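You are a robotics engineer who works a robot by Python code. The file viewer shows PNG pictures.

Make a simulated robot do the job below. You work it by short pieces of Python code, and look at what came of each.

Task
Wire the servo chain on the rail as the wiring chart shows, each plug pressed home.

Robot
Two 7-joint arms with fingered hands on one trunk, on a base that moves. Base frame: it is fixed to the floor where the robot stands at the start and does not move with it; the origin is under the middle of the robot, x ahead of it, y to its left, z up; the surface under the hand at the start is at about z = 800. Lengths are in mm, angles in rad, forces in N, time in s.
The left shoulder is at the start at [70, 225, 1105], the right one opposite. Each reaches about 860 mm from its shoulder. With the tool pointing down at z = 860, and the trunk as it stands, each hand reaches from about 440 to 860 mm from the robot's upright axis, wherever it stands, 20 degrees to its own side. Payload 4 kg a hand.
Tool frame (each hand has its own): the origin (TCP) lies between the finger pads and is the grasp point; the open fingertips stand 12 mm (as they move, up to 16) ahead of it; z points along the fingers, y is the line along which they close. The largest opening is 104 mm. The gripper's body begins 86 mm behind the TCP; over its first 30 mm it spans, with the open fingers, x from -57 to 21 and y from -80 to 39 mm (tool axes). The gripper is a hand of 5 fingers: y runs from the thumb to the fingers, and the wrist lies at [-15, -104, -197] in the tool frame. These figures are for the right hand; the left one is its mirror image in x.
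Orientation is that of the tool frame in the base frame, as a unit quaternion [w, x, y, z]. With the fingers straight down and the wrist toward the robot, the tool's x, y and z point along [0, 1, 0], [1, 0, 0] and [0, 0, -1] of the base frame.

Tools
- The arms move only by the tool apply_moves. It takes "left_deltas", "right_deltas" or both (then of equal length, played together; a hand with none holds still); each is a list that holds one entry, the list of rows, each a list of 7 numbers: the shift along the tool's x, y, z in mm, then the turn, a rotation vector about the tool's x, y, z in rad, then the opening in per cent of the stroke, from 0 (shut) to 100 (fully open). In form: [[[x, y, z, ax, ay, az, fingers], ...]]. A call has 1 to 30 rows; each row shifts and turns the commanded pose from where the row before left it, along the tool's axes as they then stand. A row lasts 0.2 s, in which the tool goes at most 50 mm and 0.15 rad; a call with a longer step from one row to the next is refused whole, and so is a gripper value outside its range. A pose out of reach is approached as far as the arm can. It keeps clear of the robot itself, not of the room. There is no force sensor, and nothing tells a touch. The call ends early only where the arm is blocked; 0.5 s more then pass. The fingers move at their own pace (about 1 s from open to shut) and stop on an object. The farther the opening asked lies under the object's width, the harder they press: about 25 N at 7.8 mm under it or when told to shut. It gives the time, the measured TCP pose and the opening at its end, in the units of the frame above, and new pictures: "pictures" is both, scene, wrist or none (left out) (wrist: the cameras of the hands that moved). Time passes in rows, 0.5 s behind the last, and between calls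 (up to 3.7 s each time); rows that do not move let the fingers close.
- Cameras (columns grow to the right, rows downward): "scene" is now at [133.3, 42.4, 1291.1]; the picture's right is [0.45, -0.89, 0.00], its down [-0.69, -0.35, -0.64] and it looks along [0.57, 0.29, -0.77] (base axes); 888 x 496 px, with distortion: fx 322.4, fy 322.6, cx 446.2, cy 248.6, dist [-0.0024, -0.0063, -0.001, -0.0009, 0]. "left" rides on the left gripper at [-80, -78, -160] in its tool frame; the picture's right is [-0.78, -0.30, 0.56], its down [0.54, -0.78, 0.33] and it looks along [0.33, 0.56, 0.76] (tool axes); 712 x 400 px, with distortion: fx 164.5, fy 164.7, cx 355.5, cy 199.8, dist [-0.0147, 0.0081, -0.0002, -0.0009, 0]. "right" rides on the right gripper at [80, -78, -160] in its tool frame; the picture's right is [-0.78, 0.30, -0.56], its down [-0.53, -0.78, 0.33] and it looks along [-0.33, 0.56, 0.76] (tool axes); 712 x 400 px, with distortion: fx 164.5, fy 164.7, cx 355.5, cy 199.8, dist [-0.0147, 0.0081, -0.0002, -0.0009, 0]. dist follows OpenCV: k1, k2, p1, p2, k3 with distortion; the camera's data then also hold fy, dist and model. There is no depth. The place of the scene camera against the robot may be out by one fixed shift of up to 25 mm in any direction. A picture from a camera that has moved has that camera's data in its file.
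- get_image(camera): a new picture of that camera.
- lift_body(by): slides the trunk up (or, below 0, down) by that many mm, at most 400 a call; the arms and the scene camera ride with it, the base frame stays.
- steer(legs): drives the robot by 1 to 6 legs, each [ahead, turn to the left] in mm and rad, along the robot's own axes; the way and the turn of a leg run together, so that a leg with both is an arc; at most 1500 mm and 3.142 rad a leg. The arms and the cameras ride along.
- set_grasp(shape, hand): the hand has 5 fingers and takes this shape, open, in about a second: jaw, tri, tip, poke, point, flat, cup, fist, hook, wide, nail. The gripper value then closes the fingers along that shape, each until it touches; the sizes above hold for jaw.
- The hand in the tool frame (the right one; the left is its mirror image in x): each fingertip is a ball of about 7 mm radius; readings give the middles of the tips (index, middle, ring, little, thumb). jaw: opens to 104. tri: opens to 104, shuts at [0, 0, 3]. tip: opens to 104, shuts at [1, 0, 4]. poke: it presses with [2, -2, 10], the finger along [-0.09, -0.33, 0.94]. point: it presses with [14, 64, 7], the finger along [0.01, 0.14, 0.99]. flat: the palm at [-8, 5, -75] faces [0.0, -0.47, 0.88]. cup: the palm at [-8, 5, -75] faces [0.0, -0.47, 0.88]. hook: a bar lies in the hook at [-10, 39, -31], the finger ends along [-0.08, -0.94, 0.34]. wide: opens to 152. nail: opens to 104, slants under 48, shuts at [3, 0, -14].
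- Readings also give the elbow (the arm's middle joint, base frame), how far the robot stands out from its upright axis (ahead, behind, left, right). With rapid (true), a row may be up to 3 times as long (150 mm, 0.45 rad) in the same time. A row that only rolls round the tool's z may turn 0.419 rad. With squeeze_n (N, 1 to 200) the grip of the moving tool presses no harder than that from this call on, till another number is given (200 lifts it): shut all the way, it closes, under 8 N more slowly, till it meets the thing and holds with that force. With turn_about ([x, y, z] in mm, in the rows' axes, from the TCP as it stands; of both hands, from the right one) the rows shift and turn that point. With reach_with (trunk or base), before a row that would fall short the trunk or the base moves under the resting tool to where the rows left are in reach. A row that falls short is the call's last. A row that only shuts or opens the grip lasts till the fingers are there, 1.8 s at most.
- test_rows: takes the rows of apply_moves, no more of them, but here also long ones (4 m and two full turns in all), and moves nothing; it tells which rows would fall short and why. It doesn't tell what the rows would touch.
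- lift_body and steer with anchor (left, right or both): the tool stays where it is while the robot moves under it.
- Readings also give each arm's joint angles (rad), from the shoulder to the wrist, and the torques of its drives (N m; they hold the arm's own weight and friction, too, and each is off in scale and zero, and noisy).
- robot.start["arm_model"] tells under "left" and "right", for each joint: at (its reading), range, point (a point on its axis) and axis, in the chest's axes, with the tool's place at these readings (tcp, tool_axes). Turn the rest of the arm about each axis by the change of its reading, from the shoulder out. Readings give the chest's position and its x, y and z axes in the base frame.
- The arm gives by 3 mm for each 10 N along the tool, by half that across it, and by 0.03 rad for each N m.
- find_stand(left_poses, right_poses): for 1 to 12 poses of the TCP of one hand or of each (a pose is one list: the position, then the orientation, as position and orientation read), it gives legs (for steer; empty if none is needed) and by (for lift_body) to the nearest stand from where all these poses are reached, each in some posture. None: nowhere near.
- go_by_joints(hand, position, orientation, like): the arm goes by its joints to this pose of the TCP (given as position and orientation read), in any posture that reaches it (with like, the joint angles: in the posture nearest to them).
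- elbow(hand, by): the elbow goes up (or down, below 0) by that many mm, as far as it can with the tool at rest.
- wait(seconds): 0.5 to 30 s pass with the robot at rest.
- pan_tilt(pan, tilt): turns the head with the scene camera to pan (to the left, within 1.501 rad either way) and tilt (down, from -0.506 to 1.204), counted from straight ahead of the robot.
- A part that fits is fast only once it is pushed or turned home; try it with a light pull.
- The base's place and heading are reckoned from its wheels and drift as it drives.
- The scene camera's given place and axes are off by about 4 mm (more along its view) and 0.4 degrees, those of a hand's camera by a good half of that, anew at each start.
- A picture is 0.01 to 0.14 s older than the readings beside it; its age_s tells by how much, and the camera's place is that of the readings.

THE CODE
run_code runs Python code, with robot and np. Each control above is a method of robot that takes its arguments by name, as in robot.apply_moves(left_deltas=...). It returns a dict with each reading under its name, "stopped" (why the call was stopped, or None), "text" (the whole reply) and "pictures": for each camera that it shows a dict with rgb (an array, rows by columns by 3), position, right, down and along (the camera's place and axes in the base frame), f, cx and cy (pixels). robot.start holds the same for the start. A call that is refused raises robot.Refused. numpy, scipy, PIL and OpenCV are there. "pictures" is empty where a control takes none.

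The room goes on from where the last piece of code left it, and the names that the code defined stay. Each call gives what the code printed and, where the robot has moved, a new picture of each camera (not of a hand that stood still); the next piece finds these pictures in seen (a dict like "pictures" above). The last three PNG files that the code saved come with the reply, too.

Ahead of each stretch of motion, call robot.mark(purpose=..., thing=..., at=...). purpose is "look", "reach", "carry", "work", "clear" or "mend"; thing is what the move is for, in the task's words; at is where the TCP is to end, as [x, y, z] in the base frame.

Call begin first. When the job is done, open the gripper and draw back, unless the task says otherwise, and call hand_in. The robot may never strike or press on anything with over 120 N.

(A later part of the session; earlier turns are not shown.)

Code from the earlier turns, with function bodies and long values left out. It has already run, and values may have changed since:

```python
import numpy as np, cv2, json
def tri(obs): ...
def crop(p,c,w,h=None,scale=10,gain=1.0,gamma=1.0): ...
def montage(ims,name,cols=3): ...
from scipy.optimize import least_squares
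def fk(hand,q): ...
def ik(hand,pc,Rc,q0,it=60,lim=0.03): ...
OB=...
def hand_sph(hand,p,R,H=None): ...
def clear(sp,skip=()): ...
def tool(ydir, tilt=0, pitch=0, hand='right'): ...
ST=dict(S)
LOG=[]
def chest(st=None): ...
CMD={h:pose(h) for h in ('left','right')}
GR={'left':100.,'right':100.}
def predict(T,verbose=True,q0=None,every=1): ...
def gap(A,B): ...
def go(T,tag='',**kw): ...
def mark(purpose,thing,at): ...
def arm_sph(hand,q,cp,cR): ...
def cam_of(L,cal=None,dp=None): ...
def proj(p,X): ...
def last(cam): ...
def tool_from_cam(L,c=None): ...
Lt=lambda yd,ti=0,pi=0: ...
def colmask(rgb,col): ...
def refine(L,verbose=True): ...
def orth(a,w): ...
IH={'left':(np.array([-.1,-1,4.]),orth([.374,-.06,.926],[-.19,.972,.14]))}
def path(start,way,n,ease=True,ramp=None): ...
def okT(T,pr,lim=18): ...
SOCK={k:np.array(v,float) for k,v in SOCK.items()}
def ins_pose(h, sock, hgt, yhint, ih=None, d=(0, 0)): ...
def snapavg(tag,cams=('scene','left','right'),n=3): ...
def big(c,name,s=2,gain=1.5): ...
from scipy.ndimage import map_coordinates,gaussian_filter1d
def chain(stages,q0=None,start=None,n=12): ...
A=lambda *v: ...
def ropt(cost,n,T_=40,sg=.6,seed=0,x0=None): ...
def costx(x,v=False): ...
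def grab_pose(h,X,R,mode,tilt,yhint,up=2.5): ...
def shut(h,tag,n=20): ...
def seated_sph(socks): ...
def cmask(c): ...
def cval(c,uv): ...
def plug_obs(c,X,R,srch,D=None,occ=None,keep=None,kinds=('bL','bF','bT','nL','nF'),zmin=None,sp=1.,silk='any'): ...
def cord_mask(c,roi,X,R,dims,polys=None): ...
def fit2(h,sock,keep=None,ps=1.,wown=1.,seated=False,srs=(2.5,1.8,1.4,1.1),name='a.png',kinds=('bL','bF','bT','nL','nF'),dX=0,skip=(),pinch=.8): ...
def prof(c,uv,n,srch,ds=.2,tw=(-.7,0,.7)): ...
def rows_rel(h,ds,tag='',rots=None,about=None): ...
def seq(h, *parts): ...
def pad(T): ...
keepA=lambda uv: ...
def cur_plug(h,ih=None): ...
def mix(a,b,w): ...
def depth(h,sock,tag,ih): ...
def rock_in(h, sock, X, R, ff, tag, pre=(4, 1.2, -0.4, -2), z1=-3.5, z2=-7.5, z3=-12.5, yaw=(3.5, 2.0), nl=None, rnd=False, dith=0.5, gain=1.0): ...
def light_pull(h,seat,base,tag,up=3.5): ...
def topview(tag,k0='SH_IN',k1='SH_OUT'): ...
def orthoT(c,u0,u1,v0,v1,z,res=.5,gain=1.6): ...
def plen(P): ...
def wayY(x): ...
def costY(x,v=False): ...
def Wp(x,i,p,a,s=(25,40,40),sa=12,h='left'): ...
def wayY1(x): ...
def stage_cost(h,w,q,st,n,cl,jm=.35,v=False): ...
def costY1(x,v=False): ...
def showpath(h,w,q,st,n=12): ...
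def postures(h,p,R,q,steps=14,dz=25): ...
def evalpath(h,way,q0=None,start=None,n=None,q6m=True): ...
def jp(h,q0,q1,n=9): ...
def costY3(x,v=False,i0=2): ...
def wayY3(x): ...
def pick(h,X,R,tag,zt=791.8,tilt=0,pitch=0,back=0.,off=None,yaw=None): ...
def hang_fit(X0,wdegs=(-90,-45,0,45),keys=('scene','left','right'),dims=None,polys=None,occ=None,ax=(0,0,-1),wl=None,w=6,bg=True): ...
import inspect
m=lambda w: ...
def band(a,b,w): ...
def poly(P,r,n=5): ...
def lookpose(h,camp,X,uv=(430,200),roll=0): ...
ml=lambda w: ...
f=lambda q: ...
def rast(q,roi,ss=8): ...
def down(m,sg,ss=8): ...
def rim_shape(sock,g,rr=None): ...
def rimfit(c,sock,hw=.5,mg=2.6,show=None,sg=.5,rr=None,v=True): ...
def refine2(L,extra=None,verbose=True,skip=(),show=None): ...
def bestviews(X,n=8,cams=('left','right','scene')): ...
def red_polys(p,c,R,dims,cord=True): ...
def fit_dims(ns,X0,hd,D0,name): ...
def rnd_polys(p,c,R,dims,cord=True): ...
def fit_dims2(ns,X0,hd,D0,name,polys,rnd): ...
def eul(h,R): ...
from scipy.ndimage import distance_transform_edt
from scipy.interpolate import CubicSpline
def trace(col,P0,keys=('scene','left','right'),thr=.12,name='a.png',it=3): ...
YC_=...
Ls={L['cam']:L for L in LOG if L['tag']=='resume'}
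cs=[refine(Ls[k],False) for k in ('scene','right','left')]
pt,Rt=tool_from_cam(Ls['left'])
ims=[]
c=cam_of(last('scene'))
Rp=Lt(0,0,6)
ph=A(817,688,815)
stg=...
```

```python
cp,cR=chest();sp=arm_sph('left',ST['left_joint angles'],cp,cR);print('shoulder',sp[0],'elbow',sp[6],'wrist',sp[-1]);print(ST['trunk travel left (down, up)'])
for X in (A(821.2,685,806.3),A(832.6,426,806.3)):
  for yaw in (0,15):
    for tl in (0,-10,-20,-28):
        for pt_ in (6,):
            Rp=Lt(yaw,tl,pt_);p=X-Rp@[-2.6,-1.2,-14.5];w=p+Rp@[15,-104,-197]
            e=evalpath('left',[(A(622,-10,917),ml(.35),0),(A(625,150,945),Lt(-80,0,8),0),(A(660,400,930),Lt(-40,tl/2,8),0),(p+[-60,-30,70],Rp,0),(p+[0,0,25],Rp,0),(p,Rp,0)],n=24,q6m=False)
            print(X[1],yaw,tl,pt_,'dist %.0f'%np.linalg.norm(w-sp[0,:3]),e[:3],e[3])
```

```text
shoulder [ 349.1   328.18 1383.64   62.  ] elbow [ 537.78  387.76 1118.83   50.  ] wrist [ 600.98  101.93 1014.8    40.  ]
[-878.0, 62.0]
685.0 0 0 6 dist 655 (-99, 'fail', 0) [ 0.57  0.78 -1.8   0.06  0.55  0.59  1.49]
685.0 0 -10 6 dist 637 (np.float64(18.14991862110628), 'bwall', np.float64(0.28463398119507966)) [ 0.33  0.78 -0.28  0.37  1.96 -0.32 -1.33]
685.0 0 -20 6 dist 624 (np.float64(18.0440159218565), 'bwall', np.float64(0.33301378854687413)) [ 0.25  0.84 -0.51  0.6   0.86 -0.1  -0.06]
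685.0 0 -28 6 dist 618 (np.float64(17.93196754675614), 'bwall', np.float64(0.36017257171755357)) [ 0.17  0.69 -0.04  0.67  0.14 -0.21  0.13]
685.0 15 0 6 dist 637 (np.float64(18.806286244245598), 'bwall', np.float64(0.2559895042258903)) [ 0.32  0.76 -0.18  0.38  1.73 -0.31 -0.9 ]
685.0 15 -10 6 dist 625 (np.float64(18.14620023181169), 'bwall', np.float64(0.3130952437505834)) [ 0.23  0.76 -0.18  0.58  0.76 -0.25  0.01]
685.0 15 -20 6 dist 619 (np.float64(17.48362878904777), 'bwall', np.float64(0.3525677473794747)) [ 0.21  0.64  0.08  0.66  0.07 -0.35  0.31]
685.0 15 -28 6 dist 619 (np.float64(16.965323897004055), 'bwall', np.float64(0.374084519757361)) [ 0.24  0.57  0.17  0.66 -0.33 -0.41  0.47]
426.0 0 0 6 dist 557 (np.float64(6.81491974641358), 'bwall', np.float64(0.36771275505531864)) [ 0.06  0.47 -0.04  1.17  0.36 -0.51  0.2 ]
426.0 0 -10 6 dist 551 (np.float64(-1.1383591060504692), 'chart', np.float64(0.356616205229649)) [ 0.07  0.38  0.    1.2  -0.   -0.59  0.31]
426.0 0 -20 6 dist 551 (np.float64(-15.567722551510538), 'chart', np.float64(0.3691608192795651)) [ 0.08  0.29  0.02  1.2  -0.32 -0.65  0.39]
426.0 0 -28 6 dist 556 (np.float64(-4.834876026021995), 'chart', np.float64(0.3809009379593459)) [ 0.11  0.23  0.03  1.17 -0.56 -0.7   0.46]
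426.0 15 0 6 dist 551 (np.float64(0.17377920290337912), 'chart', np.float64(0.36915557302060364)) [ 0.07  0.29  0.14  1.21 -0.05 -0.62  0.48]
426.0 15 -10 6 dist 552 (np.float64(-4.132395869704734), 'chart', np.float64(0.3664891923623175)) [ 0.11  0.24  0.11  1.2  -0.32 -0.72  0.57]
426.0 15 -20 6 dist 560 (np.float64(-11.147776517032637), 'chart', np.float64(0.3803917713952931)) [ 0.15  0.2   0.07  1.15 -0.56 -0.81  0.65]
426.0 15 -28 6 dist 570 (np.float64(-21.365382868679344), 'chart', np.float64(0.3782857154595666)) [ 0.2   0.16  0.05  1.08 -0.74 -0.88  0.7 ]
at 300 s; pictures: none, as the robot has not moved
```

```python
Rp=Lt(2,-17,6);pp=A(821.2,685,806.3)-Rp@[-2.6,-1.2,-14.5];print(pp)
IHr={'left':(A(0,0,6.5),orth([.39,0,.92],[0,1,0])),'right':(A(0,-1,6.5),orth([-.39,0,.92],[0,1,0]))}
pBA,RBA=ins_pose('left','BAT',-9,A(0,-1,0),IHr['left']);pPW,RPW=ins_pose('right','POWER',-9,A(0,1,0),IHr['right']);print(pBA,pPW)
stg=[('out',{'left':[(A(622,-10,917),ml(.35)),(A(625,150,945),Lt(-80,0,8)),(A(660,420,935),Lt(-45,-5,8)),(A(745,640,890),Lt(0,-17,6))],'right':[(A(594,-148,890),CMD['right'][1]),(A(630,-130,1010),tool(0,22,2)),(A(650,-10,1100),tool(5,26,0))]}),
('hover',{'left':[(pp+[-14,0,55],Rp),(pp+[-3,0,23],Rp),(pp,Rp)]}),
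('lift',{'left':[(pp+[-4,-3,35],Rp),(A(803,540,990),Lt(-8,-17,8)),(A(795,450,1110),Lt(-25,-15,5)),(A(745,330,1290),Lt(-50,-8,0)),(A(685,110,1345),Lt(-75,3,6))]}),
('catch',{'right':[(A(645,100,1112),tool(10,24,0))]}),
('swap',{'left':[(A(690,170,1325),Lt(-80,5,6)),(A(680,215,1270),Lt(-85,10,6))],'right':[(A(640,60,1200),tool(5,24,8)),(A(635,70,1290),tool(0,24,14))]}),
('regrab',{'left':[(A(665,170,1170),Lt(-88,18,3)),(A(635,105,1085),Lt(-90,23,0))]}),
('down',{'left':[(A(600,190,1000),Lt(-90,20,5)),(A(600,200,930),Lt(-90,10,20))],'right':[(A(630,50,1150),tool(45,23,0)),(A(600,65,1000),tool(88,23,0)),(pPW+[0,0,25],RPW),(pPW,RPW)]}),
('bat',{'left':[(pBA+[0,0,25],RBA),(pBA,RBA)],'right':[(A(610,55,900),RPW),(A(625,30,940),tool(85,15,15))]}),
]
q,cur=chain(stg,n=20)
yc=np.c_[YC_,np.full(len(YC_),2.)];print('yellow gap at POWER',gap(hand_sph('right',pPW,RPW),np.r_[yc,seated_sph(['BUS'])[:4]]))
```

```text
[823.53 691.81 793.39]
[586.44 153.6  858.98] [586.44  69.6  849.18]
out | l cl 26 cyc jm -0.04 q -0.46 0.80 0.28 1.51 0.42 -0.56 0.21 | r cl 34 rwall jm 0.35 q 0.47 0.53 -0.68 2.16 0.72 -1.32 0.80 | gap 41
hover | l cl 18 bwall jm -0.02 q 0.25 0.83 -0.44 0.57 1.19 -0.13 -0.41 | gap 502
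lift | l cl 23 bwall jm -0.66 q -0.62 2.31 0.89 2.04 2.34 -0.68 -0.20 | gap 145
catch | r cl 34 cyc jm 0.35 q 0.57 0.26 -0.88 2.12 0.53 -1.46 0.89 | gap 102
swap | l cl 126 bwall jm -0.64 q -0.80 1.97 0.87 2.02 2.42 -0.93 -0.68 | r cl 38 cyc jm 0.12 q 0.88 0.16 -0.73 2.39 0.52 -1.86 1.12 | gap 98
regrab left FAIL [-1.14  2.5   0.64  1.9   2.85 -0.53 -1.06]
yellow gap at POWER 0.9417774188459234
at 300 s; pictures: none, as the robot has not moved
```

```python
q1,cur1=chain(stg[:2],n=20)
showpath('left',stg[2][1]['left'],q1['left'],cur1['left'],14)
```

```text
out | l cl 26 cyc jm -0.04 q -0.46 0.80 0.28 1.51 0.42 -0.56 0.21 | r cl 34 rwall jm 0.35 q 0.47 0.53 -0.68 2.16 0.72 -1.32 0.80 | gap 41
hover | l cl 18 bwall jm -0.02 q 0.25 0.83 -0.44 0.57 1.19 -0.13 -0.41 | gap 502
[817. 682. 850.] True elb [ 425.  574. 1176.] wr [ 693.  637. 1031.] [-0.03  0.9  -0.11  1.    0.66 -0.34  0.06]
[812. 646. 897.] True elb [ 395.  591. 1188.] wr [ 684.  607. 1076.] [-0.21  0.93  0.03  1.3   0.53 -0.49  0.21]
[808. 595. 939.] True elb [ 377.  598. 1194.] wr [ 676.  563. 1117.] [-0.31  0.94  0.12  1.56  0.45 -0.64  0.3 ]
[804. 546. 983.] True elb [ 372.  603. 1201.] wr [ 669.  520. 1160.] [-0.35  0.96  0.17  1.78  0.42 -0.79  0.36]
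[ 800.  508. 1031.] True elb [ 382.  619. 1231.] wr [ 667.  498. 1211.] [-0.38  1.06  0.2   1.92  0.55 -0.87  0.33]
[ 797.  471. 1081.] True elb [ 399.  633. 1266.] wr [ 669.  479. 1264.] [-0.39  1.19  0.25  2.03  0.72 -0.92  0.29]
[ 792.  436. 1132.] True elb [ 418.  641. 1304.] wr [ 671.  461. 1318.] [-0.36  1.31  0.31  2.1   0.93 -0.98  0.23]
[ 780.  405. 1190.] True elb [ 435.  645. 1342.] wr [ 671.  447. 1380.] [-0.34  1.43  0.41  2.14  1.18 -1.05  0.15]
[ 764.  374. 1245.] True elb [ 449.  643. 1385.] wr [ 669.  430. 1439.] [-0.27  1.56  0.47  2.15  1.43 -1.09  0.09]
[ 748.  338. 1285.] True elb [ 460.  635. 1439.] wr [ 668.  408. 1482.] [-0.24  1.73  0.5   2.14  1.67 -1.05  0.03]
[ 733.  293. 1308.] True elb [ 472.  619. 1482.] wr [ 669.  379. 1504.] [-0.29  1.87  0.55  2.13  1.87 -0.95 -0.03]
[ 717.  239. 1327.] True elb [ 491.  594. 1519.] wr [ 671.  341. 1520.] [-0.38  2.01  0.65  2.12  2.05 -0.86 -0.09]
[ 701.  178. 1340.] True elb [ 517.  561. 1548.] wr [ 673.  293. 1529.] [-0.49  2.16  0.77  2.09  2.21 -0.77 -0.14]
[ 685.  110. 1345.] True elb [ 549.  517. 1566.] wr [ 677.  237. 1529.] [-0.63  2.31  0.9   2.04  2.33 -0.68 -0.2 ]
at 300 s; pictures: none, as the robot has not moved
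```

```python
def wayR(x): return [(pp+[-4,-3,35],Rp),Wp(x,0,(803,500,1030),(0,-22,0),(3,25,10),10),Wp(x,1,(745,380,1190),(-15,-15,-15),(25,30,25),14),(A(672,105,1320)+x[12:15]*[12,15,12],Lt(-75+x[15]*8,12+x[16]*7,3+x[17]*6))]
def costR(x,v=False):
    w=wayR(x);c_,q_,st_=stage_cost('left',w,q1['left'],cur1['left'],14,22,.0,v)
    if q_ is None: return c_
    tr=path(cur1['left'],[(p,R,0) for p,R in w],20,False);B=np.array([np.r_[p-R[:,0]*35-[0,0,235],12] for p,R,g in tr[8:]]);cb=OB['chart'](B[:,:3]).min()
    if v: print('B-chart',cb)
    return c_+max(0,q_[1]-1.0)*3+max(0,70-cb)*.03+max(0,q_[3]-2.3)*5+max(0,-1.75-q_[5])*5+(x**2).sum()*.01
xR=ropt(costR,18,45);costR(xR,True);showpath('left',wayR(xR),q1['left'],cur1['left'],14);print([eul('left',R) for p,R in wayR(xR)])
```

```text
best 2.39
(np.float64(23.66956600657261), 'bwall', np.float64(0.1752849472558924), array([ 1.11,  0.69, -0.56,  2.13,  1.46, -1.7 ,  0.43])) 826 1.26 [array([820., 689., 828.]), array([ 803.,  500., 1027.]), array([ 725.,  417., 1199.]), array([ 674.,  131., 1307.])]
B-chart 71.07780755956516
[818. 683. 848.] True elb [ 428.  571. 1174.] wr [ 696.  637. 1030.] [-0.01  0.89 -0.11  0.98  0.65 -0.36  0.06]
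[814. 652. 893.] True elb [ 404.  587. 1185.] wr [ 694.  607. 1076.] [-0.16  0.93  0.01  1.27  0.53 -0.54  0.21]
[812. 604. 934.] True elb [ 392.  593. 1190.] wr [ 693.  562. 1119.] [-0.22  0.94  0.08  1.51  0.45 -0.73  0.31]
[809. 552. 974.] True elb [ 394.  594. 1192.] wr [ 692.  512. 1160.] [-0.22  0.95  0.08  1.72  0.41 -0.93  0.38]
[ 804.  508. 1016.] True elb [ 405.  595. 1197.] wr [ 689.  471. 1204.] [-0.17  0.97  0.07  1.88  0.42 -1.11  0.42]
[ 792.  481. 1065.] True elb [ 418.  608. 1221.] wr [ 685.  455. 1259.] [-0.14  1.05  0.1   2.    0.58 -1.24  0.38]
[ 767.  460. 1120.] True elb [ 424.  623. 1254.] wr [ 671.  447. 1322.] [-0.15  1.16  0.21  2.12  0.8  -1.37  0.34]
[ 740.  438. 1170.] True elb [ 434.  631. 1281.] wr [ 657.  438. 1379.] [-0.12  1.24  0.3   2.2   1.03 -1.49  0.31]
[ 721.  409. 1206.] True elb [ 449.  636. 1315.] wr [ 651.  424. 1418.] [ 0.02  1.35  0.24  2.23  1.23 -1.52  0.32]
[ 708.  369. 1235.] True elb [ 458.  639. 1359.] wr [ 645.  407. 1446.] [ 0.3   1.47 -0.02  2.25  1.43 -1.42  0.34]
[ 696.  321. 1261.] True elb [ 501.  616. 1326.] wr [ 642.  380. 1470.] [ 0.72  1.3  -0.29  2.26  1.49 -1.57  0.34]
[ 686.  265. 1283.] True elb [ 554.  573. 1299.] wr [ 644.  344. 1488.] [ 0.9   1.08 -0.36  2.25  1.51 -1.7   0.39]
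[ 678.  201. 1299.] True elb [ 600.  522. 1289.] wr [ 650.  298. 1499.] [ 1.03  0.88 -0.46  2.21  1.5  -1.73  0.43]
[ 674.  131. 1307.] True elb [ 633.  465. 1283.] wr [ 662.  244. 1500.] [ 1.11  0.69 -0.56  2.13  1.46 -1.7   0.43]
[array([  2., -17.,   6.]), array([ -4., -18.,   2.]), array([-23., -10., -10.]), array([-61.,   8.,   0.])]
at 300 s; pictures: none, as the robot has not moved
```

```python
def qtraj(h,w,q,st,n):
    cp,cR=chest();q=np.array(q);Q=[];cl=1e9;tr=path(st,[(p,R,0) for p,R in w],n,False)
    for p,R,g in tr:
        q,ok=ik(h,(p-cp)@cR,cR.T@R,q,lim=.01,it=15)
        if not ok: return None,None,None
        Q.append(q);cl=min(cl,clear(arm_sph(h,q,cp,cR))[0],clear(hand_sph(h,p,R),('table','rail'))[0])
    return np.array(Q),cl,tr
def wayR(x): return [(pp+[-4,-3,35],Rp),Wp(x,0,(803,490,1040),(0,-22,0),(3,20,10),10),Wp(x,1,(700,340,1180),(-25,-10,-10),(25,30,25),14),(A(672,110,1305)+x[12:15]*[10,15,10],Lt(-72+x[15]*6,12+x[16]*7,3+x[17]*6))]
def costR(x,v=False):
    w=wayR(x);Q,cl,tr=qtraj('left',w,q1['left'],cur1['left'],14)
    if Q is None: return 50
    B=np.array([np.r_[p-R[:,0]*35-[0,0,235],12] for p,R,g in tr[5:]]);cb=OB['chart'](B[:,:3]).min();Lp,Lr=plen([cur1['left']]+w)
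    if v: print('B-chart',cb,'cl',cl,'q2max',Q[:,1].max(),Lp,Lr)
    return max(0,22-cl)*.1+Lp/500+Lr*.4+max(0,Q[:,1].max()-1.1)*6+max(0,70-cb)*.03+max(0,Q[:,3].max()-2.35)*5+max(0,-1.8-Q[:,5].min())*5+(x**2).sum()*.01
xR=ropt(costR,18,45);costR(xR,True);showpath('left',wayR(xR),q1['left'],cur1['left'],14);print([(p.round(),eul('left',R)) for p,R in wayR(xR)])
```

```text
best 2.34
B-chart 70.36328595969857 cl 23.343133437115966 q2max 1.0937714613215912 821.0614433522485 1.478931975635897
[818. 682. 853.] True elb [ 426.  571. 1173.] wr [ 699.  632. 1036.] [-0.02  0.88 -0.08  1.01  0.59 -0.41  0.09]
[814. 644. 904.] True elb [ 407.  583. 1182.] wr [ 704.  589. 1090.] [-0.14  0.91  0.02  1.33  0.44 -0.67  0.25]
[812. 590. 950.] True elb [ 407.  586. 1185.] wr [ 709.  530. 1140.] [-0.14  0.93  0.03  1.58  0.37 -0.95  0.33]
[810. 532. 994.] True elb [ 426.  579. 1183.] wr [ 715.  467. 1186.] [-0.04  0.92 -0.04  1.76  0.33 -1.22  0.38]
[ 806.  486. 1034.] True elb [ 453.  568. 1181.] wr [ 720.  415. 1228.] [ 0.11  0.9  -0.13  1.88  0.32 -1.46  0.38]
[ 795.  458. 1074.] True elb [ 460.  576. 1195.] wr [ 711.  411. 1276.] [ 0.14  0.95 -0.08  1.97  0.51 -1.53  0.28]
[ 773.  437. 1112.] True elb [ 456.  591. 1213.] wr [ 694.  423. 1321.] [ 0.11  1.02  0.04  2.06  0.76 -1.56  0.18]
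[ 746.  418. 1148.] True elb [ 451.  601. 1228.] wr [ 678.  436. 1360.] [ 0.07  1.06  0.18  2.13  1.02 -1.59  0.08]
[ 721.  396. 1181.] True elb [ 455.  604. 1235.] wr [ 669.  443. 1393.] [ 0.1   1.08  0.26  2.15  1.25 -1.64 -0.  ]
[ 705.  366. 1210.] True elb [ 473.  601. 1244.] wr [ 672.  439. 1419.] [ 0.23  1.09  0.2   2.14  1.45 -1.68 -0.04]
[ 695.  323. 1237.] True elb [ 504.  591. 1257.] wr [ 669.  405. 1443.] [ 0.46  1.09  0.01  2.17  1.52 -1.69  0.06]
[ 686.  266. 1261.] True elb [ 550.  561. 1262.] wr [ 669.  357. 1465.] [ 0.74  1.   -0.22  2.18  1.54 -1.73  0.19]
[ 679.  199. 1283.] True elb [ 600.  507. 1263.] wr [ 671.  299. 1483.] [ 0.95  0.82 -0.4   2.16  1.51 -1.77  0.32]
[ 676.  124. 1302.] True elb [ 639.  441. 1271.] wr [ 677.  232. 1498.] [ 1.09  0.61 -0.54  2.07  1.45 -1.77  0.39]
[(array([820., 689., 828.]), array([  2., -17.,   6.])), (array([ 805.,  479., 1042.]), array([  0., -26.,  -6.])), (array([ 706.,  370., 1208.]), array([-48.,   2.,  -8.])), (array([ 676.,  124., 1302.]), array([-64.,  10.,  -2.]))]
at 300 s; pictures: none, as the robot has not moved
```

```python
def rins(h,sock,hgt,yaw,ih=None,nl=20):
    ih=ih or IH[h];a=ih[1][:,0];y=A(0,1,0)-a*a[1];y/=np.linalg.norm(y);Mt=np.c_[a,y,np.cross(a,y)];yw=A(np.cos(np.radians(yaw)),np.sin(np.radians(yaw)),0);dn=A(0,0,-1)
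    R=np.c_[dn,yw,np.cross(dn,yw)]@Mt.T;return SOCK[sock]+[0,0,hgt+nl]-R@ih[0],R
qq,cc=chain(stg[:2]+[('lift',{'left':wayR(xR)}),('catch',{'right':[(A(645,135,1075),tool(20,24,0))]}),
('swap',{'left':[(A(685,190,1290),Lt(-72,10,0)),(A(680,235,1240),Lt(-82,12,4))],'right':[(A(640,90,1170),tool(15,24,6)),(A(635,85,1260),tool(10,24,10))]}),
('regrab',{'left':[(A(665,190,1140),Lt(-85,18,3)),(A(635,120,1055),Lt(-85,23,0))]})],n=20)
obsY=np.r_[yc,seated_sph(['BUS'])[:3]]
for lean in (20,25):
  ih=(A(0,-1,6.5),orth([-np.sin(np.radians(lean)),0,np.cos(np.radians(lean))],[0,1,0]))
  for yaw in (60,75,90,105,120):
    p,R=rins('right','POWER',-9,yaw,ih);e=evalpath('right',[(A(625,70,1120),tool((yaw+10)/2,lean,3),0),(p+[10,0,140],R,0),(p+[0,0,25],R,0),(p,R,0)],qq['right'],cc['right'],n=20,q6m=False)
    print(lean,yaw,'yellow %.0f'%gap(hand_sph('right',p,R),obsY),clear(hand_sph('right',p,R),('rail',)),e[:4])
for lean in (20,25):
  ih=(A(0,-1,6.5),orth([np.sin(np.radians(lean)),0,np.cos(np.radians(lean))],[0,1,0]))
  for yaw in (0,-30,-60,-75,-90):
    p,R=rins('left','BAT',-9,yaw,ih);e=evalpath('left',[(p+[10,30,100],R,0),(p+[0,0,25],R,0),(p,R,0)],qq['left'],cc['left'],n=20,q6m=False)
    print('L',lean,yaw,clear(hand_sph('left',p,R),('rail',)),e[:4])
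```

```text
out | l cl 26 cyc jm -0.04 q -0.46 0.80 0.28 1.51 0.42 -0.56 0.21 | r cl 34 rwall jm 0.35 q 0.47 0.53 -0.68 2.16 0.72 -1.32 0.80 | gap 41
hover | l cl 18 bwall jm -0.02 q 0.25 0.83 -0.44 0.57 1.19 -0.13 -0.41 | gap 502
lift | l cl 22 bwall jm 0.17 q 1.07 0.59 -0.51 2.07 1.43 -1.80 0.39 | gap 139
catch | r cl 21 cyc jm 0.35 q 0.56 0.22 -0.95 1.98 0.60 -1.32 0.72 | gap 86
swap | l cl 125 bwall jm 0.21 q 0.65 0.84 -0.18 2.03 1.72 -1.72 -0.25 | r cl 24 cyc jm 0.20 q 0.82 0.19 -0.73 2.32 0.67 -1.72 0.99 | gap 90
regrab | l cl 78 chart jm 0.30 q 0.44 0.56 -0.52 1.88 1.37 -1.53 -0.34 | gap 88
20 60 yellow -10 (np.float64(19.312293922654085), 'chart') (np.float64(-31.26830607477657), 'cyc', np.float64(0.21778974018443886), array([ 0.42,  0.33, -1.02,  1.43,  1.17, -0.99, -0.56]))
20 75 yellow -3 (np.float64(18.584027290233642), 'chart') (np.float64(-20.743644027624892), 'cyc', np.float64(0.221679707792104), array([ 0.5 ,  0.25, -1.04,  1.29,  1.28, -1.16, -0.82]))
20 90 yellow 4 (np.float64(21.541392268263294), 'chart') (np.float64(-6.734852563989001), 'cyc', np.float64(0.2257415695718561), array([ 0.58,  0.16, -1.08,  1.14,  1.34, -1.31, -1.06]))
20 105 yellow 8 (np.float64(24.13207439817038), 'chart') (np.float64(11.093171383270914), 'cyc', np.float64(0.2299434177749573), array([ 0.66,  0.07, -1.14,  0.99,  1.37, -1.44, -1.27]))
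20 120 yellow 13 (np.float64(13.916881514298112), 'chart') (np.float64(13.91688151429814), 'chart', np.float64(0.23427122240645426), array([ 0.73, -0.03, -1.21,  0.84,  1.37, -1.55, -1.49]))
25 60 yellow -10 (np.float64(15.01322445358047), 'chart') (np.float64(-36.36133202454064), 'cyc', np.float64(0.21932103613589504), array([ 0.42,  0.29, -0.96,  1.35,  1.25, -1.06, -0.61]))
25 75 yellow -1 (np.float64(14.09388365218734), 'chart') (np.float64(-23.267367643572303), 'cyc', np.float64(0.2235823538604067), array([ 0.51,  0.21, -1.  ,  1.19,  1.33, -1.23, -0.85]))
25 90 yellow 4 (np.float64(16.98607678947767), 'chart') (np.float64(-3.9286661200340234), 'cyc', np.float64(0.22802160957383721), array([ 0.6 ,  0.11, -1.05,  1.03,  1.37, -1.38, -1.08]))
25 105 yellow 8 (np.float64(10.865552954976039), 'chart') (np.float64(10.865552954976089), 'chart', np.float64(0.23260926653055147), array([ 0.69,  0.  , -1.13,  0.85,  1.39, -1.5 , -1.29]))
25 120 yellow 13 (np.float64(-2.0102840646288627), 'chart') (np.float64(-2.0102840646287987), 'chart', np.float64(0.20219898899587352), array([ 0.76, -0.12, -1.21,  0.66,  1.38, -1.6 , -1.52]))
L 20 0 (np.float64(-7.038914429583123), 'cyc') (np.float64(-34.86057637305041), 'cyc', np.float64(0.14307248983109577), array([-0.5 ,  0.17, -0.31,  2.01, -0.17, -0.78,  0.8 ]))
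L 20 -30 (np.float64(31.082692859971388), 'cyc') (np.float64(27.12387823348896), 'cyc', np.float64(0.26189010517500977), array([-0.33,  0.43, -0.36,  1.95,  0.47, -0.77,  0.22]))
L 20 -60 (np.float64(24.23598409514424), 'chart') (np.float64(24.23598409514424), 'chart', np.float64(0.435730599522099), array([-0.1 ,  0.56, -0.47,  1.8 ,  1.  , -0.93, -0.38]))
L 20 -75 (np.float64(23.50771746272379), 'chart') (np.float64(23.507717462723853), 'chart', np.float64(0.5053012828249539), array([ 0.02,  0.55, -0.53,  1.71,  1.15, -1.08, -0.63]))
L 20 -90 (np.float64(26.46508244075344), 'chart') (np.float64(26.46508244075344), 'chart', np.float64(0.4933013275142546), array([ 0.15,  0.53, -0.61,  1.61,  1.24, -1.23, -0.84]))
L 25 0 (np.float64(-3.4578692676596106), 'cyc') (np.float64(-31.313124933757166), 'cyc', np.float64(0.16205893420822282), array([-0.53,  0.15, -0.24,  1.99, -0.02, -0.69,  0.69]))
L 25 -30 (np.float64(32.70411168054213), 'chart') (np.float64(32.70411168054213), 'chart', np.float64(0.300079790278752), array([-0.33,  0.45, -0.33,  1.91,  0.64, -0.74,  0.13]))
L 25 -60 (np.float64(19.936914626070624), 'chart') (np.float64(19.936914626070624), 'chart', np.float64(0.4882665718046959), array([-0.08,  0.55, -0.45,  1.74,  1.12, -0.97, -0.43]))
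L 25 -75 (np.float64(19.0175738246775), 'chart') (np.float64(19.0175738246775), 'chart', np.float64(0.5027546589474712), array([ 0.06,  0.54, -0.52,  1.64,  1.24, -1.13, -0.65]))
L 25 -90 (np.float64(21.909766961967826), 'chart') (np.float64(21.909766961967826), 'chart', np.float64(0.4900478096823646), array([ 0.19,  0.51, -0.6 ,  1.53,  1.3 , -1.29, -0.84]))
at 300 s; pictures: none, as the robot has not moved
```

```python
cp,cR=chest();ih=(A(0,-1,6.5),orth([-np.sin(np.radians(21)),0,np.cos(np.radians(21))],[0,1,0]))
def swivel(h,q,p,R,n=8,stp=.12):
    out=[];q=np.array(q)
    for i in range(n):
        sp=arm_sph(h,q,cp,cR);out.append((q.copy(),sp[6,:3].copy(),clear(sp)))
        p_,R_,P,Ax=fk(h,q);J=np.r_[np.cross(Ax,p_-P).T/500,Ax.T];nv=np.linalg.svd(J)[2][-1]
        if arm_sph(h,q+nv*.01,cp,cR)[6,2]<sp[6,2]: nv=-nv
        q,ok=ik(h,(p-cp)@cR,cR.T@R,q+nv*stp,lim=.01)
    return out
for yaw in (95,108):
    p,R=rins('right','POWER',-9,yaw,ih);e=evalpath('right',[(A(625,70,1120),tool((yaw+10)/2,21,3),0),(p+[10,0,140],R,0),(p+[0,0,25],R,0),(p,R,0)],qq['right'],cc['right'],n=20,q6m=False)
    print(yaw,clear(hand_sph('right',p,R),('rail',)),gap(hand_sph('right',p,R),obsY),arm_sph('right',e[3],cp,cR)[0])
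    for q_,el,cl in swivel('right',e[3],p,R): print('  ',q_,el.round(),'%.0f %s'%cl,'yellow %.0f'%gap(arm_sph('right',q_,cp,cR),yc))
```

```text
95 (np.float64(22.385234052133498), 'chart') 5.009304179661186 [ 237.88 -107.86 1383.48   62.  ]
   [ 0.61  0.12 -1.09  1.07  1.36 -1.37 -1.13] [ 423. -179. 1119.] -2 cyc yellow 82
   [ 0.65  0.14 -1.17  1.07  1.43 -1.32 -1.12] [ 430. -186. 1126.] 6 cyc yellow 85
   [ 0.69  0.15 -1.25  1.07  1.5  -1.28 -1.12] [ 438. -192. 1134.] 16 cyc yellow 87
   [ 0.73  0.17 -1.32  1.07  1.57 -1.24 -1.12] [ 445. -197. 1142.] 25 cyc yellow 90
   [ 0.77  0.17 -1.4   1.07  1.64 -1.19 -1.12] [ 452. -201. 1150.] 35 cyc yellow 93
   [ 0.81  0.18 -1.48  1.07  1.71 -1.15 -1.12] [ 460. -205. 1158.] 39 chart yellow 95
   [ 0.85  0.18 -1.56  1.07  1.78 -1.11 -1.13] [ 467. -207. 1167.] 39 chart yellow 97
   [ 0.89  0.18 -1.63  1.07  1.85 -1.07 -1.14] [ 474. -209. 1176.] 39 chart yellow 98
108 (np.float64(20.759646493095474), 'chart') 8.863139191423443 [ 237.88 -107.86 1383.48   62.  ]
   [ 0.68  0.04 -1.15  0.93  1.37 -1.47 -1.32] [ 447. -154. 1132.] 16 cyc yellow 84
   [ 0.71  0.05 -1.23  0.93  1.45 -1.44 -1.31] [ 453. -160. 1138.] 22 chart yellow 87
   [ 0.75  0.06 -1.31  0.93  1.52 -1.4  -1.31] [ 460. -165. 1145.] 22 chart yellow 91
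   [ 0.78  0.07 -1.38  0.93  1.6  -1.36 -1.31] [ 466. -169. 1152.] 22 chart yellow 94
   [ 0.82  0.07 -1.46  0.93  1.67 -1.32 -1.31] [ 473. -172. 1160.] 22 chart yellow 97
   [ 0.86  0.08 -1.54  0.93  1.75 -1.28 -1.32] [ 479. -175. 1167.] 22 chart yellow 99
   [ 0.89  0.08 -1.61  0.93  1.82 -1.25 -1.33] [ 486. -176. 1175.] 22 chart yellow 101
   [ 0.93  0.07 -1.69  0.93  1.9  -1.21 -1.34] [ 492. -177. 1183.] 22 chart yellow 104
at 300 s; pictures: none, as the robot has not moved
```

```python
pR_,RR_=CMD['right'];yc=np.c_[YC_,np.full(len(YC_),2.)];yc2=poly([(584,29,856),(574,31,899),(560,26,940),(552,0,968),(555,-35,962),(566,-75,935),(580,-115,898),(584,-136,872)],2,8)
wL=[(A(626,-20,922),ml(.42),30),(A(625,150,950),Lt(-80,0,8),30),(A(662,420,940),Lt(-45,-5,8),60),(A(755,650,880),Lt(0,-17,6),100)]
wR=[(pR_+[3,-6,26],RR_,22),(A(618,-150,960),tool(0,23,3),26),(A(645,-100,1060),tool(5,23,2),30),(A(650,20,1085),tool(15,24,0),32)]
g0=GR['right'];GR['right']=22
T=pad({'left':seq('left',(wL,26)),'right':seq('right',3,(wR,19))});GR['right']=g0
pr=predict(T,every=2);print(okT(T,pr))
for h in T: print(h,[int(gap(sp,np.r_[yc2,seated_sph(['ELB_IN','BUS'])])) for q,sp in pr[h]])
```

```text
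rows 26 {'left': (np.float64(44.0), np.float64(0.118)), 'right': (np.float64(25.2), np.float64(0.032))}
l 0 [635. -96. 917.] ok elb [ 516.  388. 1105.] arm 52 cyc hand 46 chart 0.46 0.36 -1.24 1.49 1.35 -0.10 -1.07
l 2 [632. -82. 917.] ok elb [ 485.  386. 1088.] arm 35 cyc hand 46 chart 0.35 0.33 -1.02 1.55 1.08 -0.38 -0.84
l 4 [627. -46. 920.] ok elb [ 489.  400. 1093.] arm 51 cyc hand 40 chart 0.35 0.37 -0.94 1.63 1.01 -0.64 -0.60
l 6 [626.   5. 926.] ok elb [ 493.  432. 1105.] arm 75 cyc hand 39 chart 0.34 0.47 -0.90 1.73 1.01 -0.78 -0.47
l 8 [625.  86. 943.] ok elb [ 478.  501. 1133.] arm 105 cyc hand 50 chart 0.27 0.69 -0.84 1.94 1.00 -0.80 -0.42
l 10 [625. 169. 950.] ok elb [ 455.  566. 1179.] arm 130 cyc hand 55 cyc 0.14 0.93 -0.75 2.06 1.02 -0.72 -0.40
l 12 [632. 249. 948.] ok elb [ 426.  615. 1239.] arm 148 cyc hand 51 chart -0.09 1.15 -0.61 2.11 0.98 -0.49 -0.27
l 14 [644. 329. 945.] ok elb [ 413.  642. 1301.] arm 186 cyc hand 55 chart -0.41 1.34 -0.40 2.08 0.85 -0.24 -0.02
l 16 [659. 405. 941.] ok elb [ 389.  652. 1328.] arm 188 cycl hand 86 chart -0.93 1.36 0.08 2.00 0.69 -0.10 0.23
l 18 [676. 475. 933.] ok elb [ 349.  651. 1312.] arm 180 cycl hand 88 cycl -1.02 1.23 0.26 1.91 0.67 -0.17 0.25
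l 20 [701. 542. 918.] ok elb [ 326.  639. 1275.] arm 167 cycl hand 84 cycl -0.87 1.10 0.25 1.79 0.62 -0.29 0.28
l 22 [730. 605. 898.] ok elb [ 328.  618. 1226.] arm 150 cycl hand 107 cycl -0.64 0.98 0.20 1.61 0.52 -0.41 0.31
l 24 [751. 643. 883.] ok elb [ 342.  600. 1195.] arm 142 cycl hand 91 bwall -0.47 0.90 0.17 1.46 0.43 -0.47 0.33
l 25 [755. 650. 880.] ok elb [ 346.  595. 1189.] arm 141 cycl hand 87 bwall -0.44 0.89 0.17 1.43 0.41 -0.48 0.34
r 0 [ 587. -139.  854.] ok elb [ 193. -320. 1134.] arm 42 cyc hand 40 cyc -0.03 0.75 -0.62 1.71 0.83 -0.46 0.39
r 2 [ 587. -139.  854.] ok elb [ 193. -320. 1134.] arm 42 cyc hand 40 cyc -0.03 0.75 -0.62 1.71 0.83 -0.46 0.39
r 4 [ 589. -144.  869.] ok elb [ 191. -326. 1140.] arm 45 cyc hand 37 cyc -0.03 0.78 -0.60 1.76 0.83 -0.50 0.42
r 6 [ 597. -148.  906.] ok elb [ 194. -337. 1149.] arm 43 rwall hand 48 cyc -0.01 0.82 -0.57 1.85 0.81 -0.59 0.46
r 8 [ 614. -150.  947.] ok elb [ 207. -347. 1157.] arm 33 rwall hand 70 cyc 0.05 0.84 -0.55 1.94 0.81 -0.70 0.49
r 10 [ 627. -145.  990.] ok elb [ 225. -356. 1165.] arm 24 rwall hand 83 chart 0.14 0.86 -0.54 2.01 0.85 -0.82 0.51
r 12 [ 638. -125. 1034.] ok elb [ 251. -356. 1165.] arm 24 rwall hand 90 chart 0.25 0.83 -0.55 2.07 0.87 -0.96 0.56
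r 14 [ 645.  -99. 1061.] ok elb [ 277. -348. 1160.] arm 32 rwall hand 98 chart 0.34 0.78 -0.58 2.11 0.87 -1.08 0.60
r 16 [ 648.  -65. 1074.] ok elb [ 304. -335. 1153.] arm 45 rwall hand 101 chart 0.42 0.70 -0.63 2.12 0.87 -1.16 0.61
r 18 [ 650.  -19. 1083.] ok elb [ 335. -312. 1143.] arm 68 rwall hand 103 chart 0.49 0.59 -0.71 2.11 0.83 -1.23 0.63
r 20 [ 650.   13. 1085.] ok elb [ 355. -293. 1136.] arm 85 cyc hand 101 chart 0.52 0.52 -0.76 2.10 0.80 -1.27 0.65
r 22 [ 650.   20. 1085.] ok elb [ 358. -289. 1135.] arm 82 cyc hand 101 chart 0.53 0.50 -0.77 2.09 0.79 -1.28 0.66
r 24 [ 650.   20. 1085.] ok elb [ 358. -289. 1135.] arm 82 cyc hand 101 chart 0.53 0.50 -0.77 2.09 0.79 -1.28 0.66
r 25 [ 650.   20. 1085.] ok elb [ 358. -289. 1135.] arm 82 cyc hand 101 chart 0.53 0.50 -0.77 2.09 0.79 -1.28 0.66
hand-hand [40, 43, 49, 61, 79, 95, 116, 150, 188, 228, 263, 295, 326, 356, 384, 409, 430, 447, 451, 441, 437, 440, 451, 460, 468, 472]
min clearance 23 rwall
['every row is in reach']
True
left [31, 33, 36, 42, 45, 48, 45, 52, 67, 94, 124, 160, 198, 238, 277, 317, 355, 392, 420, 430, 439, 450, 462, 473, 480, 484]
right [13, 13, 13, 11, 4, 5, 17, 33, 50, 67, 84, 99, 112, 122, 126, 127, 127, 129, 130, 131, 132, 132, 132, 132, 132, 132]
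at 300 s; pictures: scene
```

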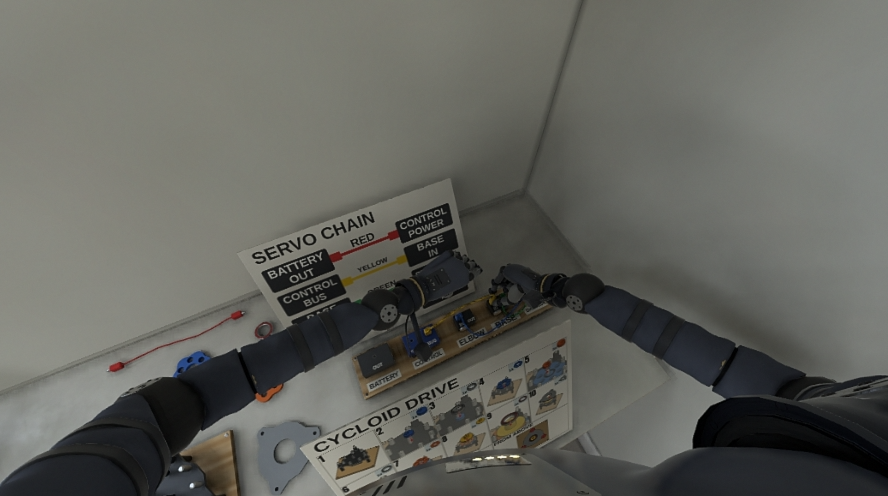

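```python
def wayO(x): return [(A(626,-20,922),ml(.42)),Wp(x,0,(622,150,935),(-82,5,8),(8,20,10),8),Wp(x,1,(655,380,915),(-60,5,0),(15,25,15),12),(A(760,650,875)+x[12:15]*[8,15,10],Lt(-3+x[15]*4,-15+x[16]*3,4+x[17]*3))]
q0=np.array(ST['left_joint angles']);st0=(*CMD['left'],0)
def costO(x,v=False):
    w=wayO(x);Q,cl,tr=qtraj('left',w,q0,st0,16)
    if Q is None: return 50
    Lp,Lr=plen([st0]+w);hs=[hand_sph('left',p,R) for p,R,g in tr];gy=min(gap(s_,yc2) for s_ in hs);zt=min((s_[:,2]-s_[:,3]).min() for s_ in hs)
    if v: print('cl',cl,'q2max',Q[:,1].max(),'q1min',Q[:,0].min(),gy,zt,Lp,Lr)
    return max(0,32-cl)*.1+Lp/500+Lr*.4+max(0,Q[:,1].max()-1.05)*5+max(0,-.7-Q[:,0].min())*3+max(0,25-gy)*.1+max(0,865-zt)*.05+(x**2).sum()*.01
xO=ropt(costO,18,35);costO(xO,True);showpath('left',wayO(xO),q0,st0,16);print([(p.round(),eul('left',R)) for p,R in wayO(xO)])
```

```text
best 2.67
cl 32.14773809598835 q2max 1.0495320352816757 q1min -0.6624743397292996 37.783691088128215 866.3140951934234 790.9206448562261 1.9265881372077036
[633. -83. 919.] True elb [ 483.  383. 1086.] wr [ 612.  105. 1038.] [ 0.34  0.31 -1.    1.54  1.1  -0.38 -0.89]
[630. -59. 920.] True elb [ 483.  391. 1088.] wr [ 625.  116. 1060.] [ 0.33  0.34 -0.93  1.6   1.02 -0.58 -0.69]
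[627. -28. 922.] True elb [ 491.  404. 1095.] wr [ 640.  132. 1077.] [ 0.35  0.38 -0.9   1.64  1.04 -0.74 -0.56]
[623.  13. 923.] True elb [ 483.  439. 1103.] wr [ 639.  172. 1079.] [ 0.31  0.49 -0.87  1.72  1.11 -0.75 -0.57]
[618.  71. 924.] True elb [ 466.  492. 1122.] wr [ 633.  234. 1077.] [ 0.22  0.65 -0.81  1.8   1.26 -0.7  -0.67]
[615. 134. 924.] True elb [ 448.  541. 1151.] wr [ 628.  300. 1074.] [ 0.12  0.82 -0.75  1.85  1.49 -0.63 -0.86]
[616. 191. 924.] True elb [ 425.  578. 1181.] wr [ 617.  359. 1072.] [-0.02  0.95 -0.64  1.87  1.7  -0.56 -1.04]
[623. 247. 919.] True elb [ 401.  602. 1206.] wr [ 606.  415. 1066.] [-0.2   1.03 -0.49  1.85  1.93 -0.51 -1.26]
[635. 303. 912.] True elb [ 376.  614. 1219.] wr [ 599.  468. 1058.] [-0.38  1.05 -0.31  1.78  2.15 -0.53 -1.48]
[648. 358. 905.] True elb [ 354.  616. 1221.] wr [ 595.  520. 1050.] [-0.5   1.02 -0.13  1.68  2.29 -0.59 -1.63]
[662. 412. 899.] True elb [ 339.  615. 1219.] wr [ 591.  568. 1043.] [-0.56  0.99 -0.    1.57  2.37 -0.66 -1.72]
[677. 465. 895.] True elb [ 329.  618. 1226.] wr [ 581.  598. 1047.] [-0.64  0.99  0.09  1.53  2.4  -0.58 -1.71]
[694. 517. 891.] True elb [ 325.  620. 1230.] wr [ 578.  624. 1049.] [-0.66  0.99  0.14  1.47  2.41 -0.49 -1.69]
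[713. 568. 887.] True elb [ 330.  620. 1230.] wr [ 582.  646. 1050.] [-0.65  0.99  0.15  1.4   2.42 -0.4  -1.65]
[734. 619. 883.] True elb [ 343.  621. 1230.] wr [ 592.  665. 1049.] [-0.59  1.02  0.12  1.31  2.41 -0.29 -1.6 ]
[757. 669. 880.] True elb [ 364.  620. 1229.] wr [ 609.  681. 1047.] [-0.47  1.05  0.03  1.19  2.41 -0.18 -1.53]
[(array([626., -20., 922.]), array([-82.,   7.,  15.])), (array([615., 159., 924.]), array([-78.,   9.,  19.])), (array([662., 410., 899.]), array([-55.,   5.,  22.])), (array([757., 669., 880.]), array([-14., -12.,  13.]))]
at 300 s; pictures: none, as the robot has not moved
```

```python
def wayO(x): return [(A(626,-20,922),ml(.42)),Wp(x,0,(622,150,930),(-78,0,5),(8,20,10),8),Wp(x,1,(665,390,905),(-40,-8,-5),(15,25,15),12),(A(762,655,872)+x[12:15]*[6,12,8],Lt(0+x[15]*3,-17+x[16]*2,3+x[17]*3))]
wH=[(pp+[-14,0,55],Rp),(pp+[-3,0,23],Rp),(pp,Rp)]
def costO(x,v=False):
    w=wayO(x);Q,cl,tr=qtraj('left',w,q0,st0,16)
    if Q is None: return 50
    Lp,Lr=plen([st0]+w);hs=[hand_sph('left',p,R) for p,R,g in tr];gy=min(gap(s_,yc2) for s_ in hs);zt=min((s_[:,2]-s_[:,3]).min() for s_ in hs)
    if v: print('cl',cl,'q2max',Q[:,1].max(),'q1min',Q[:,0].min(),gy,zt,Lp,Lr)
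    return max(0,30-cl)*.1+Lp/500+Lr*.4+max(0,Q[:,1].max()-1.1)*5+max(0,-.7-Q[:,0].min())*3+max(0,25-gy)*.1+max(0,858-zt)*.05+max(0,Q[:,4].max()-1.4)*3+max(0,Q[4:,5].max()+.35)*3+(x**2).sum()*.01
xO=ropt(costO,18,40);costO(xO,True);showpath('left',wayO(xO),q0,st0,16);print([(p.round(),eul('left',R)) for p,R in wayO(xO)])
_=chain([('out',{'left':wayO(xO)}),('pick',{'left':wH}),('lift',{'left':wayR(xR)})],n=24)
```

```text
best 2.39
cl 30.13014069961848 q2max 1.0862314449731034 q1min -0.6271377889998653 36.52826646990492 862.5908327041761 765.2516445935419 2.067031949760466
[633. -84. 918.] True elb [ 481.  382. 1086.] wr [ 611.  104. 1037.] [ 0.33  0.31 -1.    1.53  1.11 -0.38 -0.9 ]
[629. -61. 919.] True elb [ 481.  389. 1087.] wr [ 623.  115. 1057.] [ 0.32  0.33 -0.93  1.59  1.02 -0.57 -0.71]
[627. -32. 921.] True elb [ 488.  402. 1093.] wr [ 638.  130. 1075.] [ 0.34  0.37 -0.9   1.64  1.03 -0.73 -0.58]
[625.   6. 924.] True elb [ 483.  429. 1099.] wr [ 636.  159. 1087.] [ 0.31  0.45 -0.86  1.73  1.   -0.79 -0.47]
[623.  61. 928.] True elb [ 467.  476. 1112.] wr [ 623.  208. 1097.] [ 0.23  0.59 -0.81  1.86  0.96 -0.79 -0.41]
[621. 122. 932.] True elb [ 449.  525. 1138.] wr [ 612.  262. 1106.] [ 0.14  0.75 -0.74  1.97  0.97 -0.75 -0.37]
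[622. 177. 932.] True elb [ 429.  563. 1165.] wr [ 597.  308. 1112.] [ 0.02  0.88 -0.66  2.04  0.92 -0.69 -0.29]
[628. 231. 928.] True elb [ 408.  591. 1191.] wr [ 584.  347. 1114.] [-0.13  0.98 -0.55  2.08  0.82 -0.63 -0.14]
[639. 284. 921.] True elb [ 391.  609. 1214.] wr [ 578.  383. 1112.] [-0.28  1.05 -0.42  2.08  0.72 -0.58  0.  ]
[652. 337. 914.] True elb [ 376.  620. 1230.] wr [ 576.  416. 1109.] [-0.41  1.09 -0.29  2.05  0.62 -0.55  0.13]
[666. 389. 907.] True elb [ 362.  625. 1238.] wr [ 578.  447. 1104.] [-0.52  1.09 -0.16  2.    0.55 -0.54  0.23]
[680. 441. 900.] True elb [ 350.  628. 1244.] wr [ 582.  481. 1097.] [-0.61  1.08 -0.05  1.92  0.52 -0.51  0.29]
[697. 492. 894.] True elb [ 344.  627. 1241.] wr [ 591.  514. 1090.] [-0.63  1.06  0.02  1.82  0.51 -0.48  0.33]
[716. 543. 887.] True elb [ 345.  623. 1234.] wr [ 605.  546. 1081.] [-0.59  1.04  0.05  1.7   0.5  -0.47  0.35]
[738. 592. 880.] True elb [ 354.  616. 1222.] wr [ 623.  576. 1071.] [-0.51  1.01  0.04  1.56  0.5  -0.47  0.36]
[761. 642. 873.] True elb [ 371.  607. 1207.] wr [ 645.  606. 1061.] [-0.37  0.99  0.01  1.39  0.49 -0.46  0.35]
[(array([626., -20., 922.]), array([-82.,   7.,  15.])), (array([621., 151., 933.]), array([-73.,   4.,   9.])), (array([666., 390., 907.]), array([-38.,  -7.,  -0.])), (array([761., 642., 873.]), array([ -3., -17.,   3.]))]
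out | l cl 31 cyc jm 0.16 q -0.37 0.98 0.03 1.39 0.50 -0.47 0.33 | gap 45
pick | l cl 18 bwall jm -0.08 q 0.30 0.88 -0.70 0.57 1.15 -0.07 -0.13 | gap 625
lift | l cl 22 bwall jm 0.13 q 1.09 0.61 -0.53 2.07 1.44 -1.78 0.39 | gap 373
at 300 s; pictures: none, as the robot has not moved
```

```python
wL=[(p,R,g) for (p,R),g in zip(wayO(xO),(30,30,60,100))]
wR=[(pR_+[3,-6,26],RR_,22),(A(618,-143,955),tool(0,23,3),26),(A(645,-85,1050),tool(6,23,0),30),(A(650,30,1080),tool(15,24,0),32)]
g0=GR['right'];GR['right']=22
T=pad({'left':seq('left',(wL,25)),'right':seq('right',3,(wR,19))});GR['right']=g0
pr=predict(T,False);print([int(gap(sp,yc2)) for q,sp in pr['right']][:12])
if okT(T,pr):
    mark('reach','red lead',pp);go(T,'r1')
    s=snapavg('r1')
    for k in ('scene','left','right'): big(s[k],k[0]+'_.png')
```

```text
rows 25 {'left': (np.float64(44.1), np.float64(0.119)), 'right': (np.float64(23.8), np.float64(0.028))}
[13, 13, 13, 11, 4, 4, 14, 28, 45, 61, 75, 88]
min clearance 30 chart
['every row is in reach']
left err [-0.53  1.08  1.73] deg [ 0.11 -0.08  0.12]
right err [-3.52 -1.22  1.2 ] deg [-0.07 -0.25  0.3 ]
t 305.2 chest [ 227.57  127.28 1382.8 ] head -14.3
left p [760.47 642.88 875.  ] open 100.0 elbow [ 371.33  609.12 1205.  ] q -0.40 0.98 0.04 1.40 0.49 -0.47 0.34 arm 146 cycl hand 81 bwall
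right p [ 646.48   28.78 1081.2 ] open 30.7 elbow [ 361.15 -284.35 1129.7 ] q 0.52 0.48 -0.78 2.10 0.76 -1.28 0.66 arm 73 cyc hand 102 chart
at 305 s; pictures: scene, right, left, s_.png, l_.png, r_.png
```

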